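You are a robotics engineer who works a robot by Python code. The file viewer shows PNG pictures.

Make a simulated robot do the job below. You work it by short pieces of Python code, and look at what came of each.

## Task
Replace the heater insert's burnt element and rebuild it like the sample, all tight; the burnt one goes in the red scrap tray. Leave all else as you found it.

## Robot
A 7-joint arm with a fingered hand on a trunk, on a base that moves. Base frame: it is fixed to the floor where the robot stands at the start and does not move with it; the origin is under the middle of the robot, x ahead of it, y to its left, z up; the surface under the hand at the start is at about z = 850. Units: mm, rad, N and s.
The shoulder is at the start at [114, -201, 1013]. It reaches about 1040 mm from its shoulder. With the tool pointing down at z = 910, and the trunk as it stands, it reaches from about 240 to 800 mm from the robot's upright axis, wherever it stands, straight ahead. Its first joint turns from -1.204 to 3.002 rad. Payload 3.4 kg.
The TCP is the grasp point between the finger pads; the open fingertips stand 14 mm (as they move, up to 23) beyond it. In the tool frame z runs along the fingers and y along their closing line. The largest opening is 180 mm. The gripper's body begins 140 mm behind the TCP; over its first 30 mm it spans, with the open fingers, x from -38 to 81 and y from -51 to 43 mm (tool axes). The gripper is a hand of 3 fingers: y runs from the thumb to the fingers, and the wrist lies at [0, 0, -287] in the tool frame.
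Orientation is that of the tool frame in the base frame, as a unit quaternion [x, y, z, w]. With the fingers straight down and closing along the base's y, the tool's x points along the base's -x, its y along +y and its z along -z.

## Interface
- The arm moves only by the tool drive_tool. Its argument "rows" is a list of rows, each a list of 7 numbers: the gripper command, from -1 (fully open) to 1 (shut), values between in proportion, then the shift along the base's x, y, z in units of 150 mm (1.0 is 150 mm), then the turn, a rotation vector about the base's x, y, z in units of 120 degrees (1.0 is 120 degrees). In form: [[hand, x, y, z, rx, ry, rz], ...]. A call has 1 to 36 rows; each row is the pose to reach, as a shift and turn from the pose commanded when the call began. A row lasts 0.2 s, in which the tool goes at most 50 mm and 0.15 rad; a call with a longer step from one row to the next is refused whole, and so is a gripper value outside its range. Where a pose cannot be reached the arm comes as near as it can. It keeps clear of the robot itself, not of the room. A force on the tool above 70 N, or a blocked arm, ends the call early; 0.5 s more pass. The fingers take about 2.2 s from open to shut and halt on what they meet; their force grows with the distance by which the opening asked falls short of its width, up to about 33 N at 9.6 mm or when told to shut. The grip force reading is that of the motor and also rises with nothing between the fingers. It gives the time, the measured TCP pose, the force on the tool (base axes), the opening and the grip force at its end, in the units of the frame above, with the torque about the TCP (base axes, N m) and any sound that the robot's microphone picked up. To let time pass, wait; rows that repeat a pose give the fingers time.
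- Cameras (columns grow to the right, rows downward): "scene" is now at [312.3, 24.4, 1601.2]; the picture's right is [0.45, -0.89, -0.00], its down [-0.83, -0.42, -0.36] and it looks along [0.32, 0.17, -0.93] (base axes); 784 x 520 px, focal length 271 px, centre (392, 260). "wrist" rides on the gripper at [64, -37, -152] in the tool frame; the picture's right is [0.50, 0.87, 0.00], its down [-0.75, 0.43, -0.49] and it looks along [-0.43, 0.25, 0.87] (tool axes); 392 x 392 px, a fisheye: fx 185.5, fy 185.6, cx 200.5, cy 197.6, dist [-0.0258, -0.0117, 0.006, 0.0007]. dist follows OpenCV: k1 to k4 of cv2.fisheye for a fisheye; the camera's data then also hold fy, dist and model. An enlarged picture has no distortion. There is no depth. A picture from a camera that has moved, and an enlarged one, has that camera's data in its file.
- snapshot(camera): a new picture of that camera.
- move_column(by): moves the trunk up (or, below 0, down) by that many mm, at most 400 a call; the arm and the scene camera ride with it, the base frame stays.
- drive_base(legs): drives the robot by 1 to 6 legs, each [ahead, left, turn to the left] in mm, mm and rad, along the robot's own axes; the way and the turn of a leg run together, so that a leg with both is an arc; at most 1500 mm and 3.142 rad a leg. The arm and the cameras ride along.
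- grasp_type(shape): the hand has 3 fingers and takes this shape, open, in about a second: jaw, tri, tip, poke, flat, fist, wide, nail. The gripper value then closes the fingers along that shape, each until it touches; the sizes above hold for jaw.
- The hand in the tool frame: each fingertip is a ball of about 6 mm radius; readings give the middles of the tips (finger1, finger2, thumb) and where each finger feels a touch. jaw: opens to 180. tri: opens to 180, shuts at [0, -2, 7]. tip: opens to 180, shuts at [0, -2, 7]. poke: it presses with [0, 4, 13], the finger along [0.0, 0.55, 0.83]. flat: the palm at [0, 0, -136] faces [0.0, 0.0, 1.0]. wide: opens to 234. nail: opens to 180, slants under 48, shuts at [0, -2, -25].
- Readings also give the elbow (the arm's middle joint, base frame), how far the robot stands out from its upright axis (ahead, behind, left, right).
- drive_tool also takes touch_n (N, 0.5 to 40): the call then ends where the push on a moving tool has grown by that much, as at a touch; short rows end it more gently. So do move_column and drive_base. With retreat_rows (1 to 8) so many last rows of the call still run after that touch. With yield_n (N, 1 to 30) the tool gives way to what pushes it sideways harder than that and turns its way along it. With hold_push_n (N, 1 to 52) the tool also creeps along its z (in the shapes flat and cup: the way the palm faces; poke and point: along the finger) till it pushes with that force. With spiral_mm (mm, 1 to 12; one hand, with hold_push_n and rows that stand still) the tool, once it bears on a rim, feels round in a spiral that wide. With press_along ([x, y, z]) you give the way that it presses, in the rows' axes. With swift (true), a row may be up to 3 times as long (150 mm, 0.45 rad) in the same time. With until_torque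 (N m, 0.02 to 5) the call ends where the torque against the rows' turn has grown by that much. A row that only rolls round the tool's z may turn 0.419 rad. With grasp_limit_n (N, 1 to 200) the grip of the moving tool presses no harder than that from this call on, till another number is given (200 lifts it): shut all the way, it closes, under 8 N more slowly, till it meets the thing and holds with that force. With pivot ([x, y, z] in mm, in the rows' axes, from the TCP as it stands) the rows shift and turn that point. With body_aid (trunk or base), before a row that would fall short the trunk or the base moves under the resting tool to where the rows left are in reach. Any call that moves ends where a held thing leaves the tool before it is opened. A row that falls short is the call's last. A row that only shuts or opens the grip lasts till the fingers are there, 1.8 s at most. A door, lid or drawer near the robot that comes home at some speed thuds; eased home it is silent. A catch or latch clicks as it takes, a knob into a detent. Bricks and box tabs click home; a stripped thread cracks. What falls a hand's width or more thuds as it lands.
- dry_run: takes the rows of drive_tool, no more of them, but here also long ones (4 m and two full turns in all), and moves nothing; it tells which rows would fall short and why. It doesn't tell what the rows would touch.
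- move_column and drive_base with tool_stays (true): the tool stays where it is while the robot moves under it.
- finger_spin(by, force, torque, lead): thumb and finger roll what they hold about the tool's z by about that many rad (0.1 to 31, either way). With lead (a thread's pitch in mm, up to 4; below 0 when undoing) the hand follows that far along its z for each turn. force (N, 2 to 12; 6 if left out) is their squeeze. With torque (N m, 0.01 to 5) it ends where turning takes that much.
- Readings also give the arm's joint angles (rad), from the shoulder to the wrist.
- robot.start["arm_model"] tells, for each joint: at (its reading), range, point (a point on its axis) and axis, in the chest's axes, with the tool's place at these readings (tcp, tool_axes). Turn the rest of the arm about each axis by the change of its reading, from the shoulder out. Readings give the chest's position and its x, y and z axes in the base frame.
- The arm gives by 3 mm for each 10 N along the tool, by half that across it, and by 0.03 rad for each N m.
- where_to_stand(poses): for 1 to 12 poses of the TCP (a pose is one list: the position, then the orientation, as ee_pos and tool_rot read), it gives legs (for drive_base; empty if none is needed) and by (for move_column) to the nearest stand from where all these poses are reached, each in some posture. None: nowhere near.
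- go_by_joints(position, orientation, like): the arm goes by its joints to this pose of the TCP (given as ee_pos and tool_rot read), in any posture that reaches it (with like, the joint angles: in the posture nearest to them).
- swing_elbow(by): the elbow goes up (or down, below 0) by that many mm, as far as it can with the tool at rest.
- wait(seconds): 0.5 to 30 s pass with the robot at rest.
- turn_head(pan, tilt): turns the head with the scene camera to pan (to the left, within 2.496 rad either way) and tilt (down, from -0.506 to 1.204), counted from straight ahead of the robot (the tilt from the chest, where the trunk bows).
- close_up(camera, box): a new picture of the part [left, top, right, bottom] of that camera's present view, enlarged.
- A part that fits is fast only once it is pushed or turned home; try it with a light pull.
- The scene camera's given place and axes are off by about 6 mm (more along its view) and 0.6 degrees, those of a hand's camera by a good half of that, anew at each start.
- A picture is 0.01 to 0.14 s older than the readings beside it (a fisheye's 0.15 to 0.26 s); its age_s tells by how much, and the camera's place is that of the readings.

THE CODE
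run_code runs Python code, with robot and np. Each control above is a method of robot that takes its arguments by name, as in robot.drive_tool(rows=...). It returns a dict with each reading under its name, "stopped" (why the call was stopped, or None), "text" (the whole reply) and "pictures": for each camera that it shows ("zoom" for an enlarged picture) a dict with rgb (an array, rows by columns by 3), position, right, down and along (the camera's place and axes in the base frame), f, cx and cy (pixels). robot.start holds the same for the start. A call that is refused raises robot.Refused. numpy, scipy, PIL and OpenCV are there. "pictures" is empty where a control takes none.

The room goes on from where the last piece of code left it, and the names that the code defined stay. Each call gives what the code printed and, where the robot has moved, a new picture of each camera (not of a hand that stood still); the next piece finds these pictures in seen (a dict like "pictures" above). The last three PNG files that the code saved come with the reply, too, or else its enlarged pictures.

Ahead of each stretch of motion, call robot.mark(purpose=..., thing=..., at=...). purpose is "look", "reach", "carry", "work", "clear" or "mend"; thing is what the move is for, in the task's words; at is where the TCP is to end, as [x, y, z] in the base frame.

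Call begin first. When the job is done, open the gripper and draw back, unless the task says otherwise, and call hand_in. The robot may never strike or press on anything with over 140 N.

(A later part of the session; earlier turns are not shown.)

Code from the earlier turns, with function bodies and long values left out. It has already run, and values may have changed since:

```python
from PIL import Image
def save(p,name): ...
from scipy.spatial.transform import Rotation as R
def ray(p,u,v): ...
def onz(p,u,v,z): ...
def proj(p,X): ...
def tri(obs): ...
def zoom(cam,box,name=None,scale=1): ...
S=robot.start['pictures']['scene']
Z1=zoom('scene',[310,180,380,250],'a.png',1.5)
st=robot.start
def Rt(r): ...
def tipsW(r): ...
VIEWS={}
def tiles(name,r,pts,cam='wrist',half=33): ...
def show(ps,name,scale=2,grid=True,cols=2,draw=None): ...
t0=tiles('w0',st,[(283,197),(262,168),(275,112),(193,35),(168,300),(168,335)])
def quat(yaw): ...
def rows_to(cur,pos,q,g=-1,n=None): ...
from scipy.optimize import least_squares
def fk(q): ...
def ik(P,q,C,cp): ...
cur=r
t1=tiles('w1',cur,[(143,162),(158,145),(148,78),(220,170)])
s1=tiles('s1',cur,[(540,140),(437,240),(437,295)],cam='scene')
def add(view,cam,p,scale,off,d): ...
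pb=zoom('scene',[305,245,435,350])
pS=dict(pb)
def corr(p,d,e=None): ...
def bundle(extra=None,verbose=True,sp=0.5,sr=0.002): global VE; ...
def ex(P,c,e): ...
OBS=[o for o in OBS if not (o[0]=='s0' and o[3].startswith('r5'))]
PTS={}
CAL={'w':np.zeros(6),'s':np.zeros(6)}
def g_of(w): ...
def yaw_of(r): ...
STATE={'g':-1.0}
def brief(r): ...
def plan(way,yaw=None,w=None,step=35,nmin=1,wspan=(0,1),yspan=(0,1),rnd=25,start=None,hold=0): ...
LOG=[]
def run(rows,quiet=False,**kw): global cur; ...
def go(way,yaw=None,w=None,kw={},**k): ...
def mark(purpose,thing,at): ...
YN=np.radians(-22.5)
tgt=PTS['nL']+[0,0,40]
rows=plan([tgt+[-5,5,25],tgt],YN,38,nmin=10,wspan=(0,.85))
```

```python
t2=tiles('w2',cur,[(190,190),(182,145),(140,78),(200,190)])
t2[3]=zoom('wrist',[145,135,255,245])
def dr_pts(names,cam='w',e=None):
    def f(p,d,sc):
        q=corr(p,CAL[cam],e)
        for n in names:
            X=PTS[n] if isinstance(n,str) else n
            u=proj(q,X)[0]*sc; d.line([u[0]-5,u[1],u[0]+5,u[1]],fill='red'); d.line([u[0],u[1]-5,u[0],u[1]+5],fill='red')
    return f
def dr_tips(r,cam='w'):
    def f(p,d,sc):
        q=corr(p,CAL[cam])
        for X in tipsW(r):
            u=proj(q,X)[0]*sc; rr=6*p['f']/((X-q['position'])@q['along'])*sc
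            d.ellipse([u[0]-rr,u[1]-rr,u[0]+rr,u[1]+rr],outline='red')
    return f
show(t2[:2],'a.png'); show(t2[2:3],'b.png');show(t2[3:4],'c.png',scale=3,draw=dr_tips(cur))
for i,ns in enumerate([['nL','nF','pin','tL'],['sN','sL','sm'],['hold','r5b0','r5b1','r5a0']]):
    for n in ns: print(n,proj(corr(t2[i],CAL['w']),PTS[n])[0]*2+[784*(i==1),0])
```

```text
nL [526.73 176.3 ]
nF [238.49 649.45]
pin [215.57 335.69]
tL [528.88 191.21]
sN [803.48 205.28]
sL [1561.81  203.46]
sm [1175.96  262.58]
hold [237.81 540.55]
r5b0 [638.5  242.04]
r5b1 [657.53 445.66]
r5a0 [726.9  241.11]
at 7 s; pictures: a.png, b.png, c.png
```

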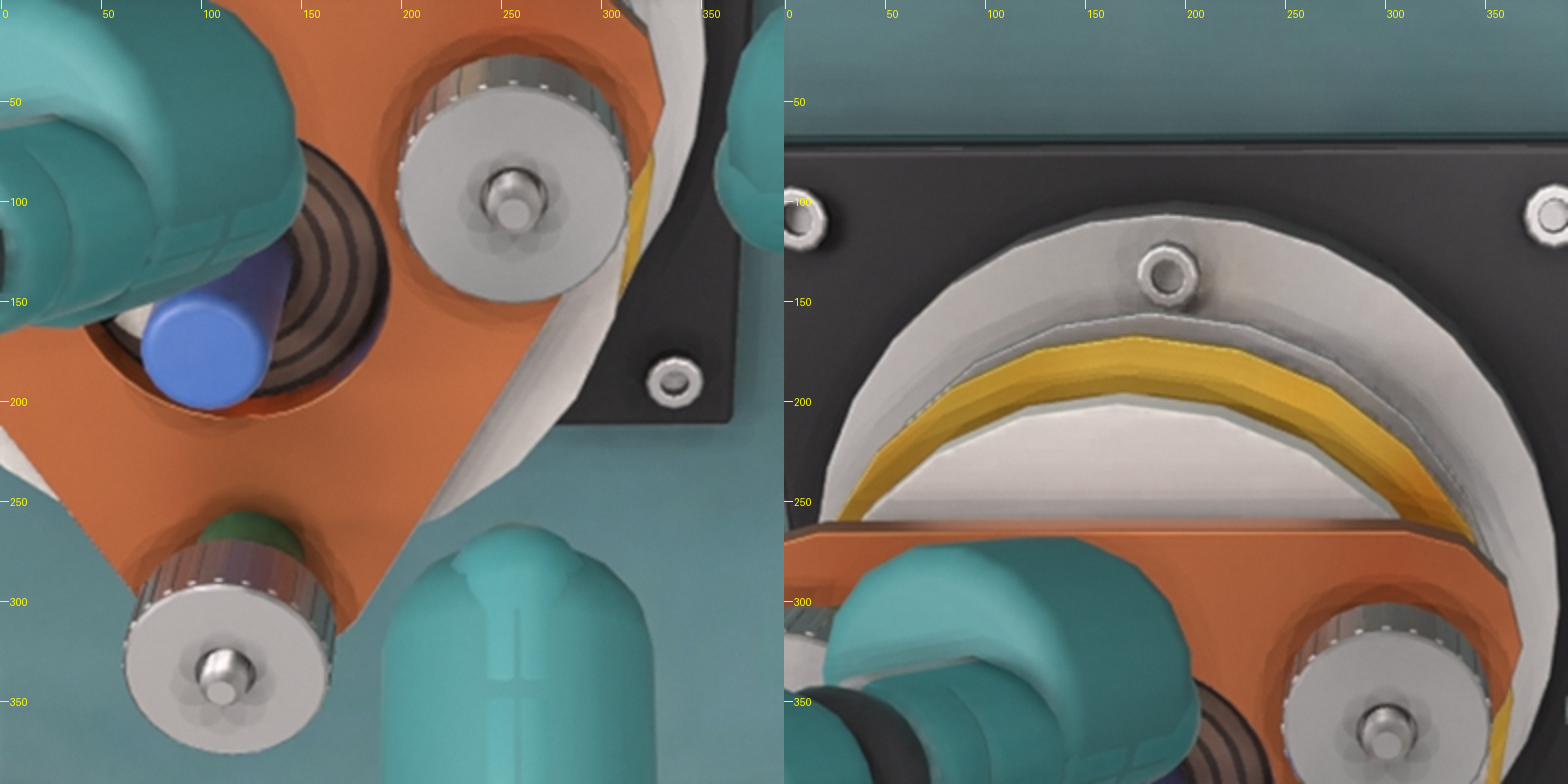

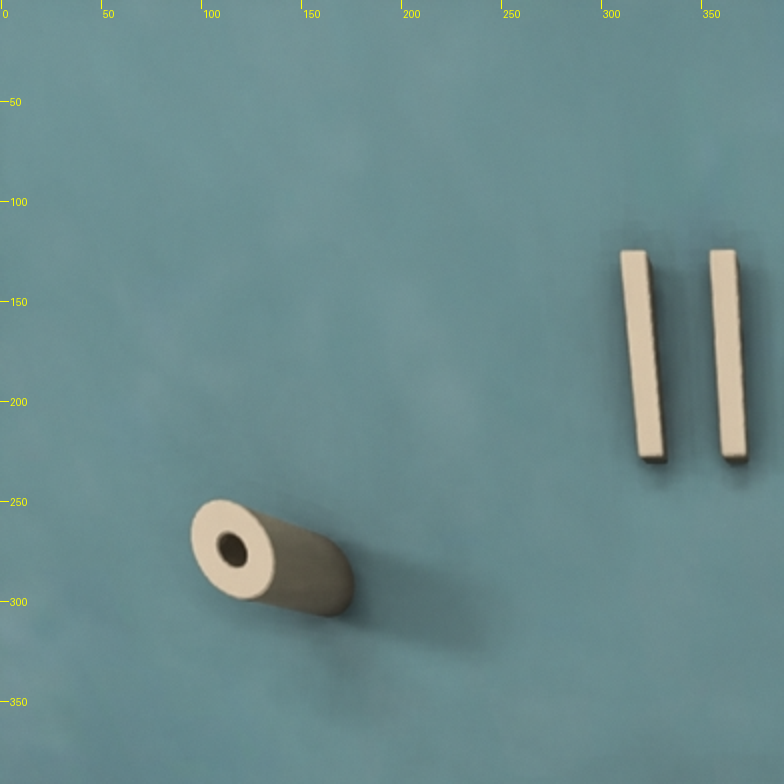

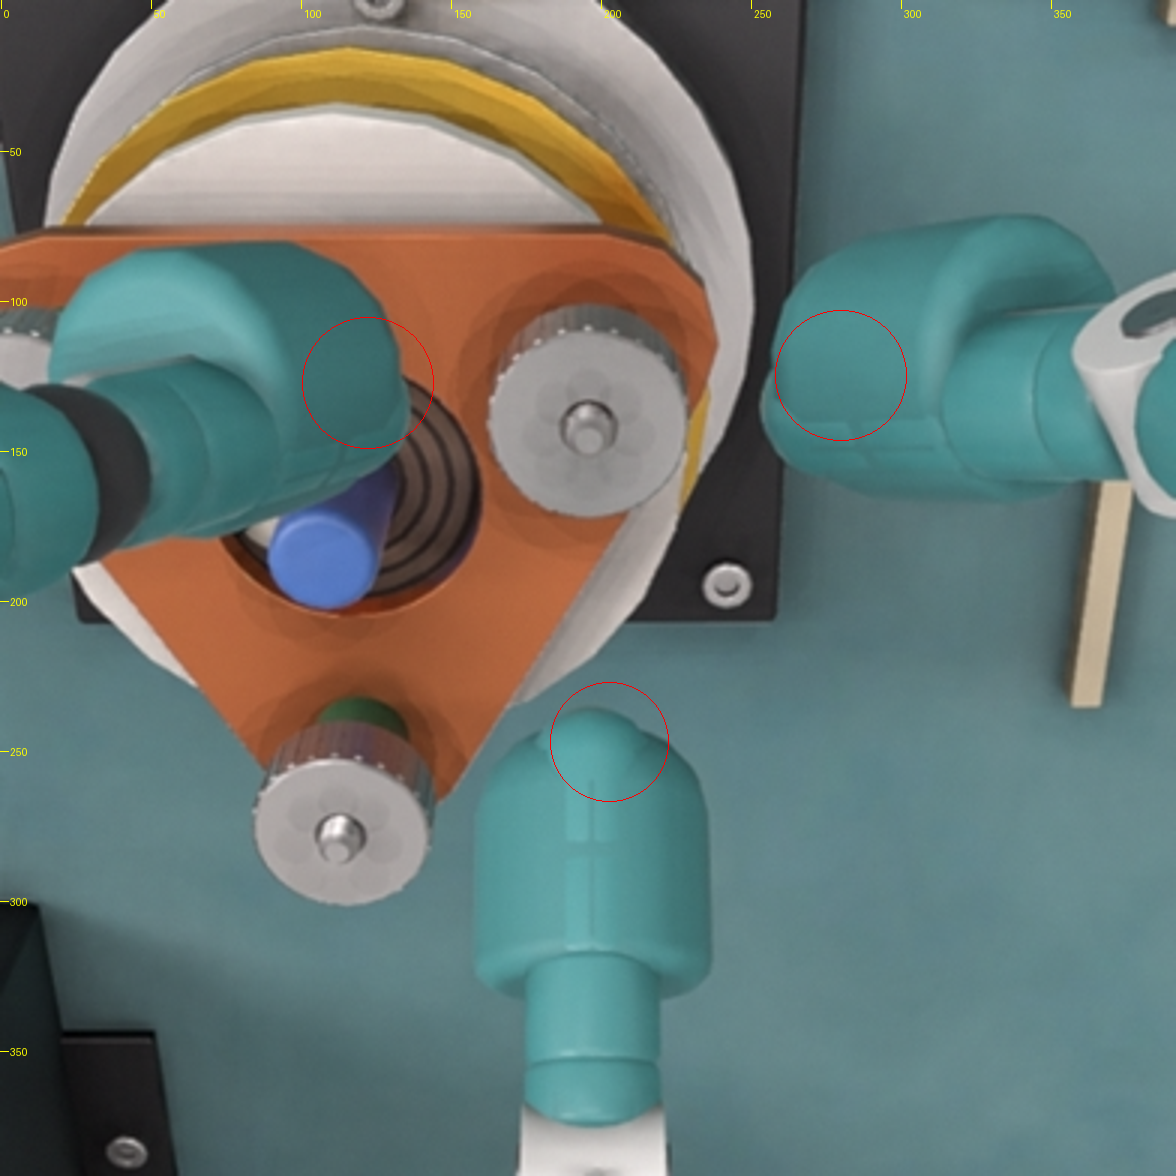

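```python
add('w2','w',t2[0],2,(0,0),dict(nL=(513,193),nF=(227,667),pin=(204,353),tL=(514,212),tF=(221,691),sFL=(674,381)))
add('w2','w',t2[1],2,(784,0),dict(sL=(1553,215),sm=(1168,274)))
add('w2','w',t2[2],2,(0,0),dict(hold=(232,549),r5b0=(633,251),r5b1=(651,456),r5a0=(722,250)))
Pw=VIEWS['w2']['P']
tp=[zoom('wrist',[u[0]-33,u[1]-33,u[0]+33,u[1]+33]) for u in proj(Pw,tipsW(cur))]
ims=[]
for p in tp:
    a=p['rgb'][116:296,106:286]; ims.append(np.array(Image.fromarray(a).resize((540,540),Image.BICUBIC)))
Image.fromarray(np.hstack(ims)).save('a.png')
```

```text
at 7 s; pictures: a.png
```

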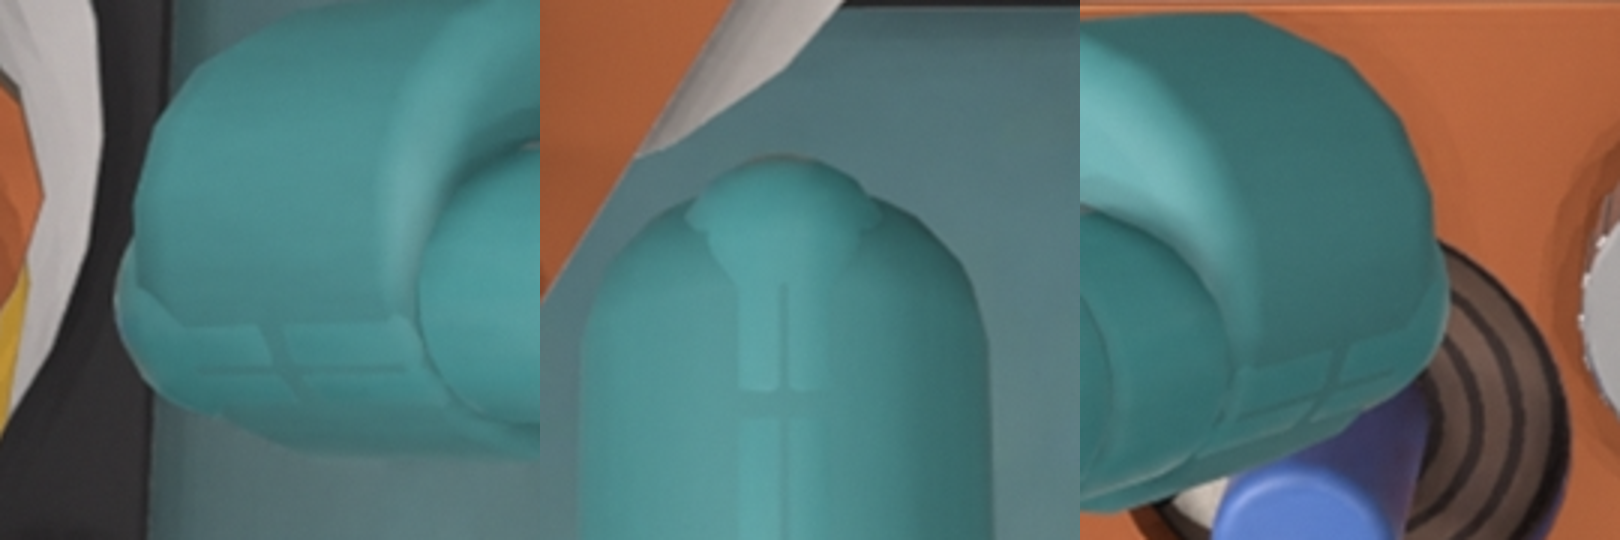

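```python
BALL=[]
for i,(off,pts) in enumerate([(0,[(133,240),(118,280),(116,305),(124,340),(140,368),(165,394),(195,410)]),(540,[(700,194),(720,176),(750,160),(783,155),(815,160),(845,175),(866,194)]),(1080,[(1437,245),(1448,275),(1449,300),(1443,330),(1425,362),(1400,388)])]):
    for x,y in pts: BALL.append((tp[i],(x-off)/3+106,y/3+116,tipsW(cur)[i]))
def ballres(c):
    out=[]
    for p,u,v,X in BALL:
        o,d=ray(corr(p,c),u,v); out.append(np.linalg.norm(np.cross(X-o,d)))
    return np.array(out)
def ex2(P,c,e):
    b=ballres(c['w']); return ex(P,c,e)+list((b-5.8)/0.7)
s=bundle(ex2); print(ballres(CAL['w']))
```

```text
rms 0.38579011795618734 max 1.308560307742539 ('w1', 'tF')
w [ 1.19 -1.93  0.66] [-3.47  0.92  7.44] sd [0.46 0.6  1.38] [3.08 2.35 2.62]
s [-3.92  6.76 -2.56] [-2.16 -5.21 -2.74] sd [1.96 2.42 2.22] [3.64 2.9  3.14]
s0 [ 0.    0.07 -0.01] [-0.34  0.06 -0.14]
s1 [-0.04  0.   -0.01] [ 0.23 -0.32  0.01]
w0 [-0.    0.56 -0.06] [-2.41  0.18  0.75]
w1 [-0.39  0.16 -0.11] [-0.13 -0.59 -0.  ]
w2 [ 0.15 -0.75  0.15] [ 1.99 -0.32  0.68]
hold [474.94 211.6  893.89] [0.95 0.66 1.77]
nF [626.08 342.13 975.58] [0.9  0.59 1.51]
nL [568.3  366.09 975.48] [0.81 0.57 1.5 ]
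nN [576.31 304.   975.67] [0.81 0.55 1.5 ]
new [386.66  19.15 861.07] [1.4  1.12 2.42]
pin [590.15 337.38 972.93] [0.83 0.56 1.52]
r5a0 [403.37 313.38 861.5 ] [1.03 0.78 1.91]
r5b0 [405.97 293.65 861.43] [1.03 0.77 1.9 ]
r5b1 [441.15 298.59 861.83] [0.99 0.73 1.9 ]
sFL [637.68 399.52 869.27] [1.22 0.84 1.82]
sFR [651.71 289.79 869.25] [1.19 0.78 1.82]
sL [528.36 385.28 869.26] [0.96 0.76 1.81]
sN [542.48 275.86 869.22] [0.97 0.64 1.8 ]
sm [541.22 331.45 882.97] [0.93 0.65 1.77]
tF [626.26 342.04 979.59] [0.9  0.59 1.53]
tL [568.41 366.23 979.54] [0.82 0.57 1.54]
tN [576.4  304.18 979.69] [0.81 0.55 1.51]
[5.35 5.38 5.48 5.63 5.83 6.21 6.55 6.14 6.03 5.98 5.91 5.89 5.9  5.96 5.62 5.59 5.51 5.47 5.47 5.7 ]
at 7 s; pictures: none, as the robot has not moved
```

```python
tgt=np.array([568.3,366.1,977.0])
mark('reach','left knurled nut',tgt)
go([tgt],YN,27,nmin=5,wspan=(0.3,1))
rows=[[g_of(14),0,0,0,0,0,0]]*3
run(rows,grasp_limit_n=8); print(cur['text'])
```

```text
t 8.2 pos [568.2, 365.8, 982.4] yaw -22.5 tilt [8.6 2.4] F [-1.1, -1.3, 11.3] T [0.0, -0.16, 0.0] w 25.3 gf 0.1 stop None
    fingertips: [[17.1, 8.0, 7.4], [-11.1, 6.1, 4.3], [0.2, -19.8, 8.4]]
    touch: [-, [-11.8, 5.6, 10.6], -]
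    joints allow a turn about the tool's z of: [3.316, -3.142]
t 9.8 pos [569.9, 365.6, 982.9] yaw -22.6 tilt [8.2 0.4] F [0.9, 0.4, 10.9] T [0.01, 0.0, 0.02] w 13.4 gf 2.9 stop None
    mean force: [1.08, 0.23, 11.81]
    fingertips: [[9.4, 5.0, 6.1], [-6.7, 4.5, 4.5], [0.1, -8.4, 5.7]]
    touch: [[7.5, 4.5, 12.3], [-5.4, 4.0, 9.9], [1.0, -10.5, 11.6]]
    joints allow a turn about the tool's z of: [3.316, -3.142]
t: 9.8
ee_pos: [569.9, 365.6, 982.9]
tool_rot: [0.196, 0.981, 0.001, 0.004]
force: [0.9, 0.4, 10.9]
mean force: [1.08, 0.23, 11.81]
wrist_torque: [0.01, 0.0, 0.02]
width: 13.4
gripper_force: 2.9
shape: tip
fingertips: [[9.4, 5.0, 6.1], [-6.7, 4.5, 4.5], [0.1, -8.4, 5.7]]
touch: [[7.5, 4.5, 12.3], [-5.4, 4.0, 9.9], [1.0, -10.5, 11.6]]
joint angles: [2.416, 0.122, -1.559, 1.403, 2.058, -1.719, 0.145]
elbow: [385.3, 52.6, 1205.7]
joints allow a turn about the tool's z of: [3.316, -3.142]
trunk travel left (down, up): [-125.0, 417.0]
robot x, y, heading: [-65.7, 269.8, -0.001]
stands out: [700.0, 269.0, 261.0, 283.0]
chest position: [36.1, 266.4, 1016.9]
chest axes: [[0.946, 0.002, -0.3242], [-0.0014, 1.0, 0.002], [0.3242, -0.0014, 0.946]]
head pan, tilt: [0.471, 1.201]
at 10 s; pictures: scene, wrist
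```

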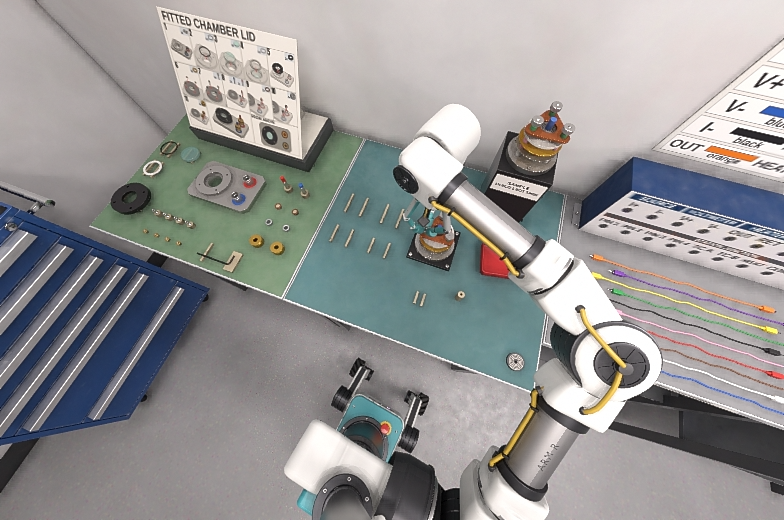

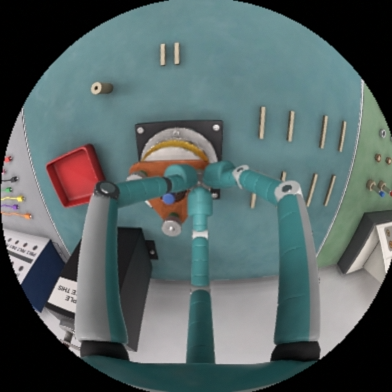

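```python
t3=tiles('w3',cur,[(195,198),(182,145),(135,75)])
show(t3[:2],'a.png',draw=lambda p,d,sc:(dr_tips(cur)(p,d,sc),dr_pts(['nL','nF','pin','tL','sm','sL','sN','sFL'])(p,d,sc)))
show(t3[2:],'b.png',draw=dr_pts(['hold','r5b0','r5b1','r5a0']))
s3=tiles('s3',cur,[(430,230)],cam='scene'); show(s3,'c.png',scale=2,draw=dr_tips(cur,'s'))
for r in LOG[-2:]:
    print(tipsW(r)); 
    for t in r['touch']:
        try: print('touch',Rt(r)@np.array(t,float)+r['ee_pos'])
        except Exception as e: print(t)
```

```text
[[555.52 379.75 974.92]
 [580.83 367.2  978.21]
 [560.52 347.6  973.89]]
None
touch [581.34 366.49 971.91]
None
[[563.19 373.83 976.75]
 [577.85 367.18 978.47]
 [566.63 357.89 977.17]]
touch [564.81 372.64 970.56]
touch [576.5  367.22 973.05]
touch [565.04 356.29 971.26]
at 10 s; pictures: a.png, b.png, c.png
```

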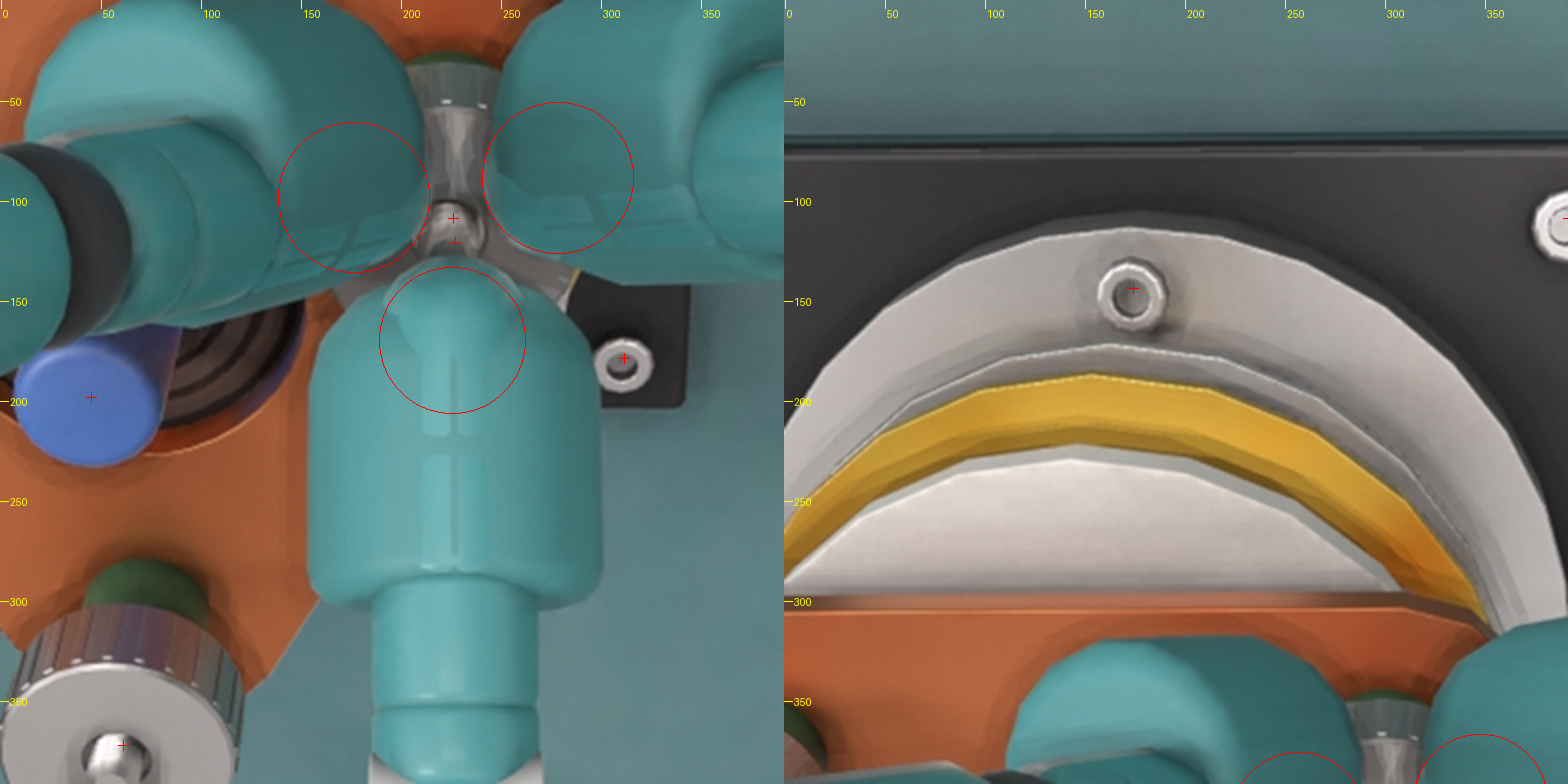

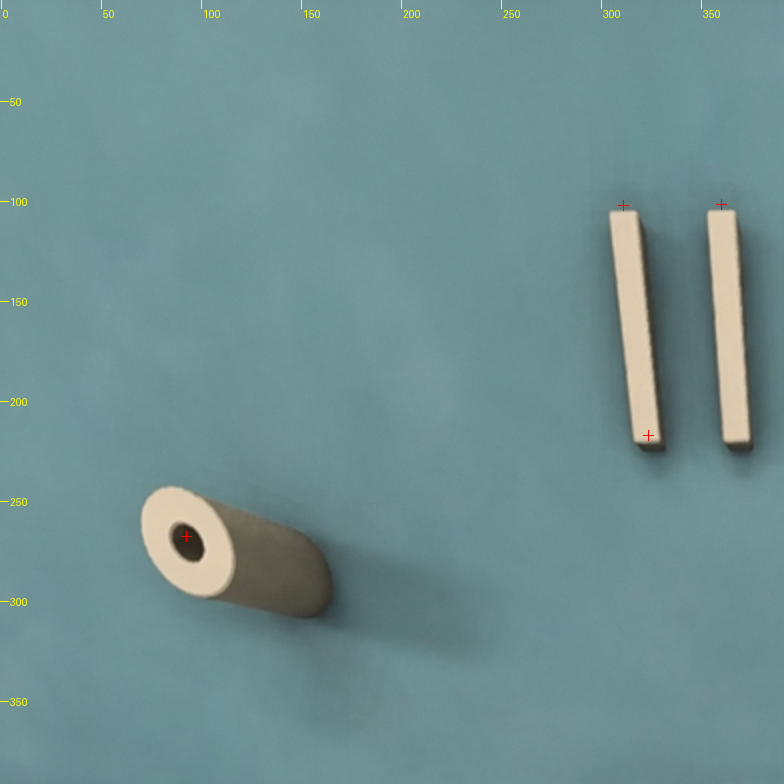

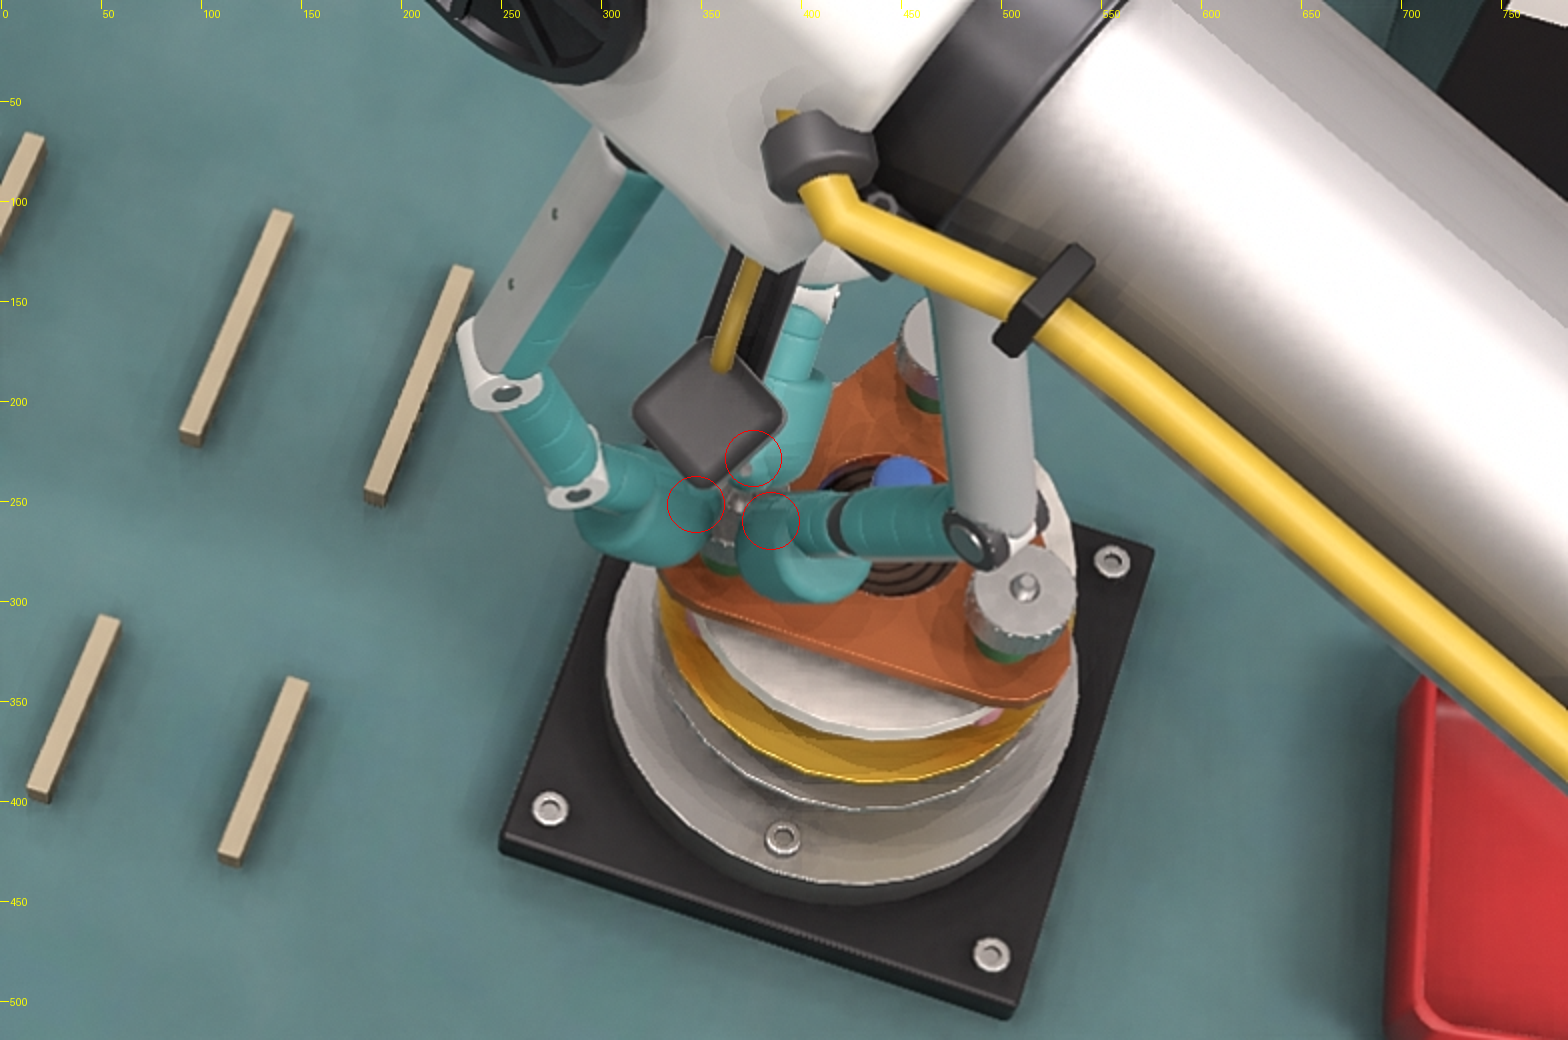

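```python
add('w3','w',t3[0],2,(0,0),dict(pin=(87,401),sFL=(622,365),nF=(118,761),nL=(450,231)))
add('w3','w',t3[1],2,(784,0),dict(sm=(1132,295)))
add('w3','w',t3[2],2,(0,0),dict(hold=(187,542),r5b0=(623,211),r5b1=(647,441),r5a0=(721,210)))
add('s3','s',s3[0],2,(0,0),dict(sL=(549,808),sN=(991,954),sm=(782,838),sFR=(1112,561),nN=(1023,592)))
def ex3(P,c,e):
    b=ballres(c['w']); return ex(P,c,e)+list((b-5.8)/1.2)+[(P['nL'][2]-972.3)/0.4]
s=bundle(ex3); print(ballres(CAL['w']))
for a,b in [('nL','nN'),('nL','nF'),('nN','nF'),('sL','sN'),('sL','sFL')]: print(a,b,np.linalg.norm(PTS[a]-PTS[b]))
```

```text
rms 0.45300080923833436 max 1.7390401091527394 ('w3', 'pin')
w [ 1.19 -2.28  3.72] [-3.36  0.23  8.22] sd [0.51 0.61 0.84] [2.83 2.21 2.58]
s [-3.9   6.71 -0.09] [-2.01 -4.84 -1.69] sd [1.86 2.27 2.06] [3.33 2.67 3.  ]
s0 [ 0.02  0.1  -0.02] [-0.68  0.36 -0.18]
s1 [-0.03 -0.02 -0.01] [ 0.24 -0.32  0.01]
s3 [-0.03 -0.01  0.02] [ 0.34 -0.28  0.09]
w0 [-0.22  0.56 -0.18] [-2.2  -0.37  0.54]
w1 [-0.6   0.2  -0.12] [-0.63 -1.    0.16]
w2 [ 0.21 -0.68  0.19] [ 1.44 -0.03  1.01]
w3 [ 0.34 -0.43  0.31] [ 1.67  0.52 -0.36]
hold [476.16 211.79 890.66] [0.87 0.67 0.84]
nF [627.62 342.18 972.81] [0.66 0.56 0.46]
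nL [569.77 366.29 972.53] [0.6  0.52 0.39]
nN [577.67 304.13 972.71] [0.63 0.54 0.46]
new [387.52  19.2  857.87] [1.37 1.09 1.84]
pin [591.44 337.48 969.71] [0.63 0.53 0.53]
r5a0 [404.59 313.74 858.26] [0.95 0.74 1.  ]
r5b0 [407.2  293.95 858.24] [0.95 0.74 0.99]
r5b1 [442.48 298.82 858.69] [0.9  0.69 0.97]
sFL [639.24 399.66 866.05] [0.95 0.73 0.76]
sFR [653.18 289.87 866.03] [0.94 0.72 0.76]
sL [529.81 385.55 866.05] [0.79 0.67 0.74]
sN [543.82 275.98 866.02] [0.81 0.62 0.74]
sm [542.56 331.64 879.76] [0.76 0.6  0.74]
tF [627.69 342.12 976.62] [0.68 0.56 0.59]
tL [569.84 366.41 976.5 ] [0.63 0.53 0.58]
tN [577.74 304.31 976.71] [0.64 0.55 0.59]
[5.63 5.76 5.88 6.   6.14 6.4  6.62 6.49 6.44 6.43 6.35 6.26 6.16 6.09 5.75 5.76 5.7  5.66 5.63 5.78]
nL nN 62.661910540317784
nL nF 62.673077878818894
nN nF 62.79254924800502
sL sN 110.4649608005184
sL sFL 110.3290335089695
at 10 s; pictures: none, as the robot has not moved
```

```python
mark('mend','left knurled nut',[570.4,366.3,973.5])
EXP=dict(ee_pos=[568.3,366.1,977.0],tool_rot=list(quat(YN)))
def rows_abs(lst,base=None):
    b=base or cur; p0=np.array(b['ee_pos']); R0=R.from_quat(b['tool_rot']); out=[]
    for w,p,yaw in lst:
        rv=np.zeros(3) if yaw is None else (R.from_quat(quat(yaw))*R0.inv()).as_rotvec()
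        out.append([float(x) for x in [g_of(w),*((np.array(p)-p0)/150),*(rv/(2*np.pi/3))]])
    return out
x,y=570.4,366.3
rows=rows_abs([(14,(569,y,985),None),(24,(x,y,989),None),(36,(x,y,990),None),(36,(x,y,988),None),(36,(x,y,982),None),(36,(x,y,976),None),(36,(x,y,973.5),None)],EXP)
run(rows)
t4=tiles('w4',cur,[(195,198)])
show(t4,'a.png',draw=lambda p,d,sc:(dr_tips(cur)(p,d,sc),dr_pts(['nL','nF','pin','tL','sm','sL','sN','sFL'])(p,d,sc)))
```

```text
t 11.5 pos [571.6, 367.1, 973.3] yaw -22.6 tilt [ 2.  -0.4] F [-0.5, 0.2, 0.6] T [0.0, 0.03, 0.01] w 34.6 gf 0.0 stop None
    fingertips: [[20.7, 11.6, 7.3], [-21.9, 12.2, 7.9], [-0.2, -24.9, 8.0]]
    joints allow a turn about the tool's z of: [3.316, -3.142]
at 12 s; pictures: scene, wrist, a.png
```

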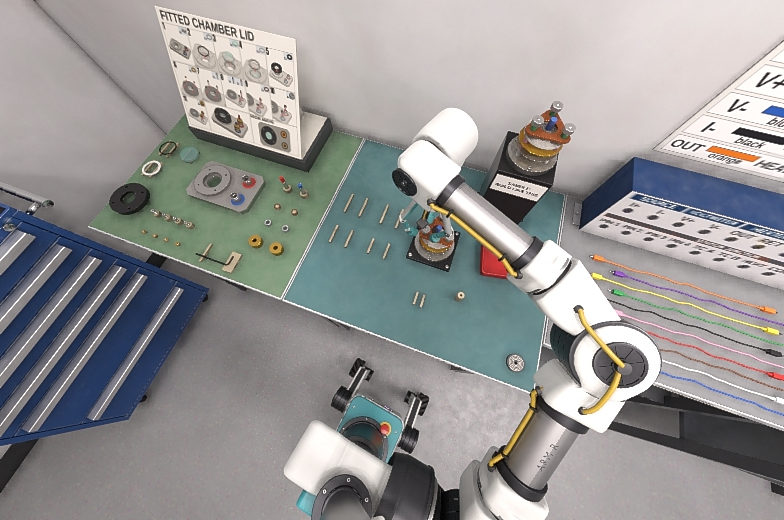

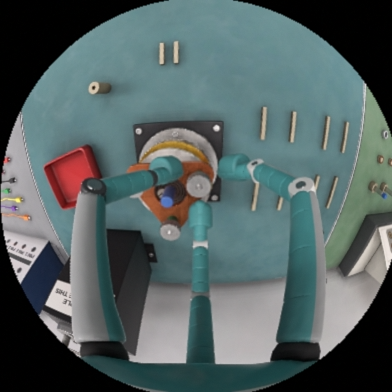

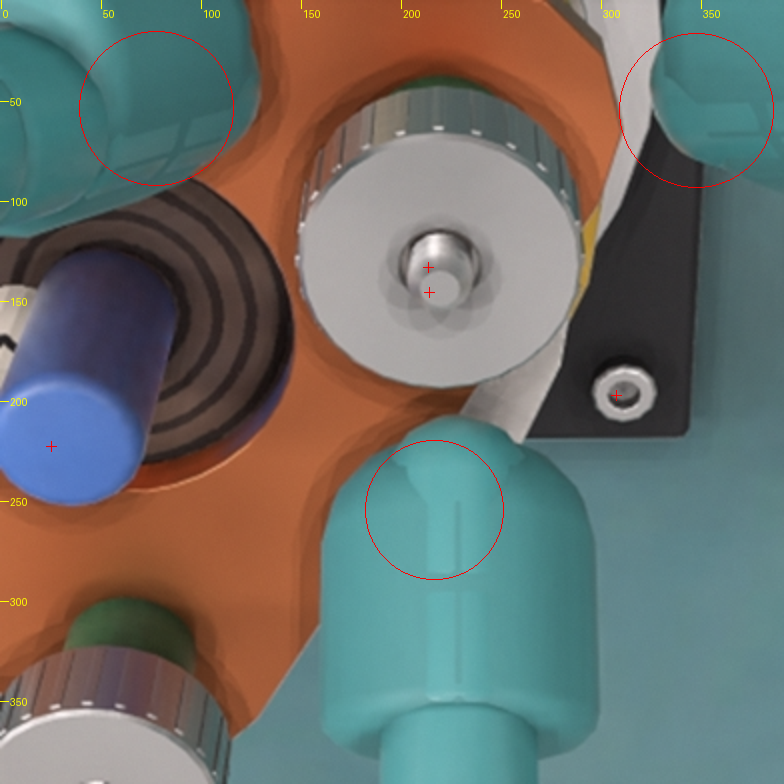

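```python
r=robot.snapshot(camera='wrist'); print(r.keys()); print(r['text'][:600])
for rr,p in [(cur,cur['pictures']['wrist']),(cur,r['pictures']['wrist']),(cur,t4[0]),(LOG[2],t3[0]),(LOG[0],t2[0]),(st,t0[0])]:
    M=Rt(rr); print(M.T@(p['position']-rr['ee_pos']),(M.T@p['along'])*1000,(M.T@p['right'])*1000,p['position'],p['age_s'])
```

```text
dict_keys(['stopped', 'text', 'taken', 'pictures'])
taken
Traceback (most recent call last):
  File "code23", line 3, in <module>
    for rr,p in [(cur,cur['pictures']['wrist']),(cur,r['pictures']['wrist']),(cur,t4[0]),(LOG[2],t3[0]),(LOG[0],t2[0]),(st,t0[0])]:
                      ~~~~~~~~~~~~~~~^^^^^^^^^
KeyError: 'wrist'
at 12 s; pictures: none, as the robot has not moved
```

```python
for rr,p in [(cur,seen['wrist']),(cur,r['pictures']['wrist']),(cur,t4[0]),(LOG[2],t3[0]),(LOG[0],t2[0]),(st,t0[0])]:
    M=Rt(rr); print(M.T@(p['position']-rr['ee_pos']),(M.T@p['along'])*1000,(M.T@p['right'])*1000,p['position'],p['age_s'])
t4b=tiles('w4',cur,[(195,198)])
p=t4b[0];print(M.T@(p['position']-rr['ee_pos']),p['position'])
show(t4b,'a.png',draw=lambda p,d,sc:(dr_tips(cur)(p,d,sc),dr_pts(['nL','nF','pin','tL','sm','sL','sN','sFL'])(p,d,sc)))
```

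```text
[  66.16  -37.78 -152.64] [-426.48  246.87  870.23] [501.52 865.1    0.36] [ 495.7  357.7 1125.8] 0.183
[  66.16  -37.78 -152.64] [-426.48  246.87  870.23] [501.52 865.1    0.36] [ 495.7  357.7 1125.8] 0.183
[  66.16  -37.78 -152.64] [-426.48  246.87  870.23] [501.52 865.1    0.36] [ 495.7  357.7 1125.8] 0.183
[  64.04  -38.07 -151.82] [-424.95  248.85  870.37] [500.28 865.84  -3.27] [ 494.9  355.  1134.1] 0.172
[  62.88  -37.86 -152.32] [-425.33  245.63  871.04] [500.19 865.95  -0.04] [ 495.6  356.3 1168.4] 0.177
[  65.27  -37.37 -151.53] [-422.95  244.55  872.55] [498.37 867.    -1.5 ] [ 521.2  109.6 1242.6] 0.173
[ 90.51 210.78 -34.78] [ 495.7  357.7 1125.8]
at 12 s; pictures: a.png
```

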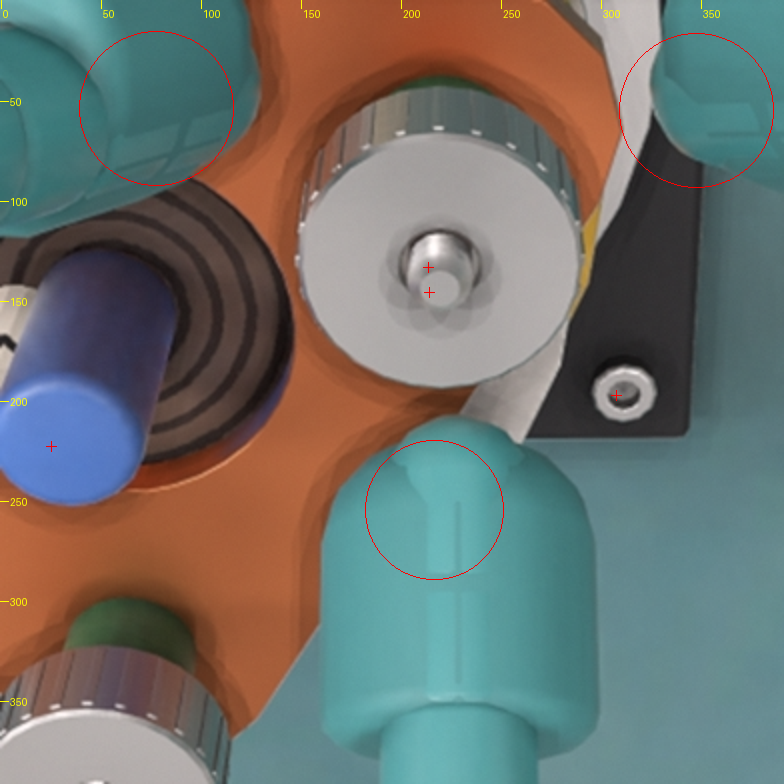

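```python
mark('work','left knurled nut',[571.6,366.1,974])
rows=[[g_of(w),0.1/150,-1.0/150,0,0,0,0] for w in (26,14,14)]
run(rows,grasp_limit_n=8)
ta=tiles('w5',cur,[(195,198)])
r=robot.finger_spin(by=-6.28,force=8,lead=-0.8); cur=r; LOG.append(r); brief(r)
tb=tiles('w6',cur,[(195,198)])
show(ta+tb,'a.png')
```

```text
t 12.9 pos [570.8, 365.3, 973.6] yaw -22.6 tilt [ 2.  -0.4] F [1.2, -0.5, -0.6] T [-0.03, 0.02, -0.01] w 19.4 gf 5.2 stop None
    mean force: [1.22, -0.37, -0.03]
    fingertips: [[12.8, 9.0, 7.3], [-13.8, 8.0, 6.8], [-1.2, -13.8, 6.4]]
    touch: [[9.0, 4.9, 7.0], [-9.6, 6.2, 7.5], [1.2, -10.2, 6.6]]
    joints allow a turn about the tool's z of: [3.316, -3.142]
t 53.0 pos [573.4, 360.4, 988.4] yaw 19.5 tilt [18.7  9.3] F [-0.2, 0.1, 0.4] T [0.0, 0.03, 0.01] w 1.5 gf 7.6 stop the grip shut on nothing
    mean force: [0.07, -1.06, 1.16]
    fingertips: [[6.8, 4.1, 5.3], [0.3, 0.8, 6.3], [-0.2, -6.9, 6.5]]
    fingers rolled: -2.478
    strokes: 3
    stopped: the grip shut on nothing
at 53 s; pictures: scene, wrist, a.png
```

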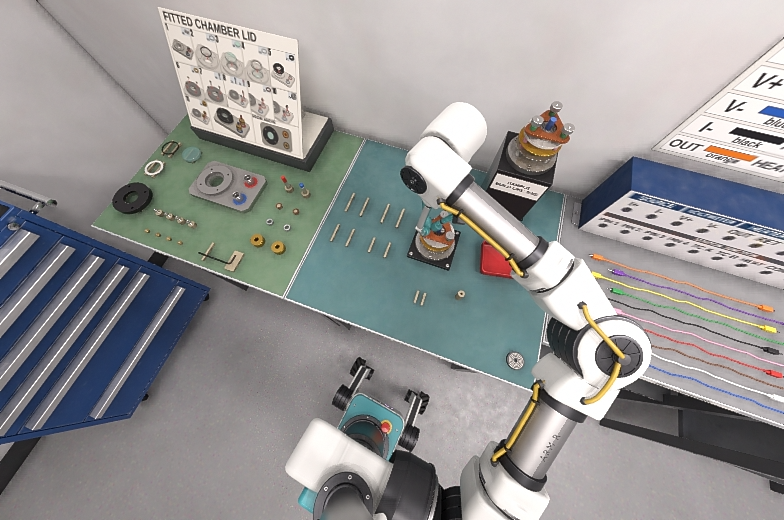

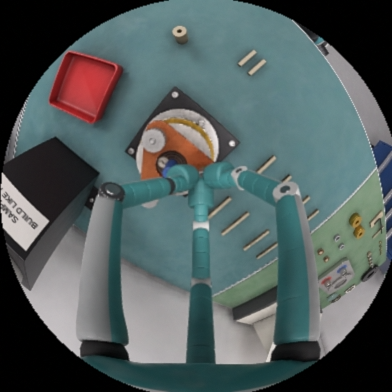

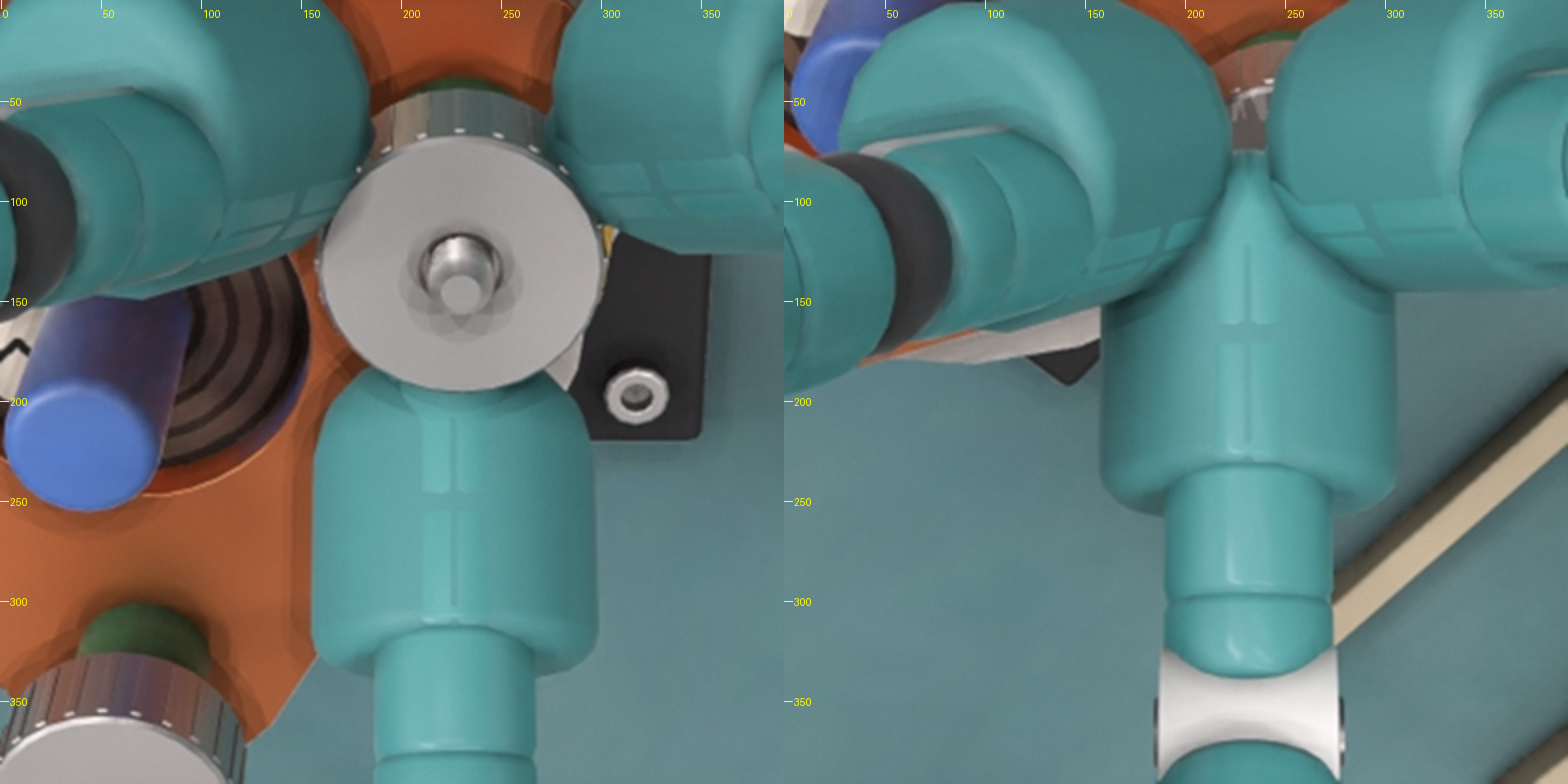

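```python
print(cur['text'])
s3b=tiles('s4',cur,[(430,230)],cam='scene'); show(s3b,'b.png',scale=2)
tb=tiles('w6',cur,[(175,160),(200,110)]); show(tb,'a.png',draw=dr_pts(['nL','nF','nN','pin','tL','sm','sL','sN','sFL']))
```

```text
t: 53.0
ee_pos: [573.4, 360.4, 988.4]
tool_rot: [-0.169, 0.986, 0.003, 0.01]
force: [-0.2, 0.1, 0.4]
mean force: [0.07, -1.06, 1.16]
wrist_torque: [0.0, 0.03, 0.01]
width: 1.5
gripper_force: 7.6
shape: tip
fingertips: [[6.8, 4.1, 5.3], [0.3, 0.8, 6.3], [-0.2, -6.9, 6.5]]
joint angles: [2.328, 0.138, -1.44, 1.419, 1.962, -1.796, -0.553]
elbow: [394.9, 48.5, 1180.2]
trunk travel left (down, up): [-126.0, 417.0]
robot x, y, heading: [-65.7, 269.8, -0.001]
stands out: [681.0, 269.0, 261.0, 295.0]
chest position: [35.1, 266.5, 1018.2]
chest axes: [[0.9472, 0.002, -0.3207], [-0.0014, 1.0, 0.0019], [0.3208, -0.0014, 0.9472]]
head pan, tilt: [0.471, 1.201]
fingers rolled: -2.478
strokes: 3
stopped: the grip shut on nothing
at 53 s; pictures: b.png, a.png
```

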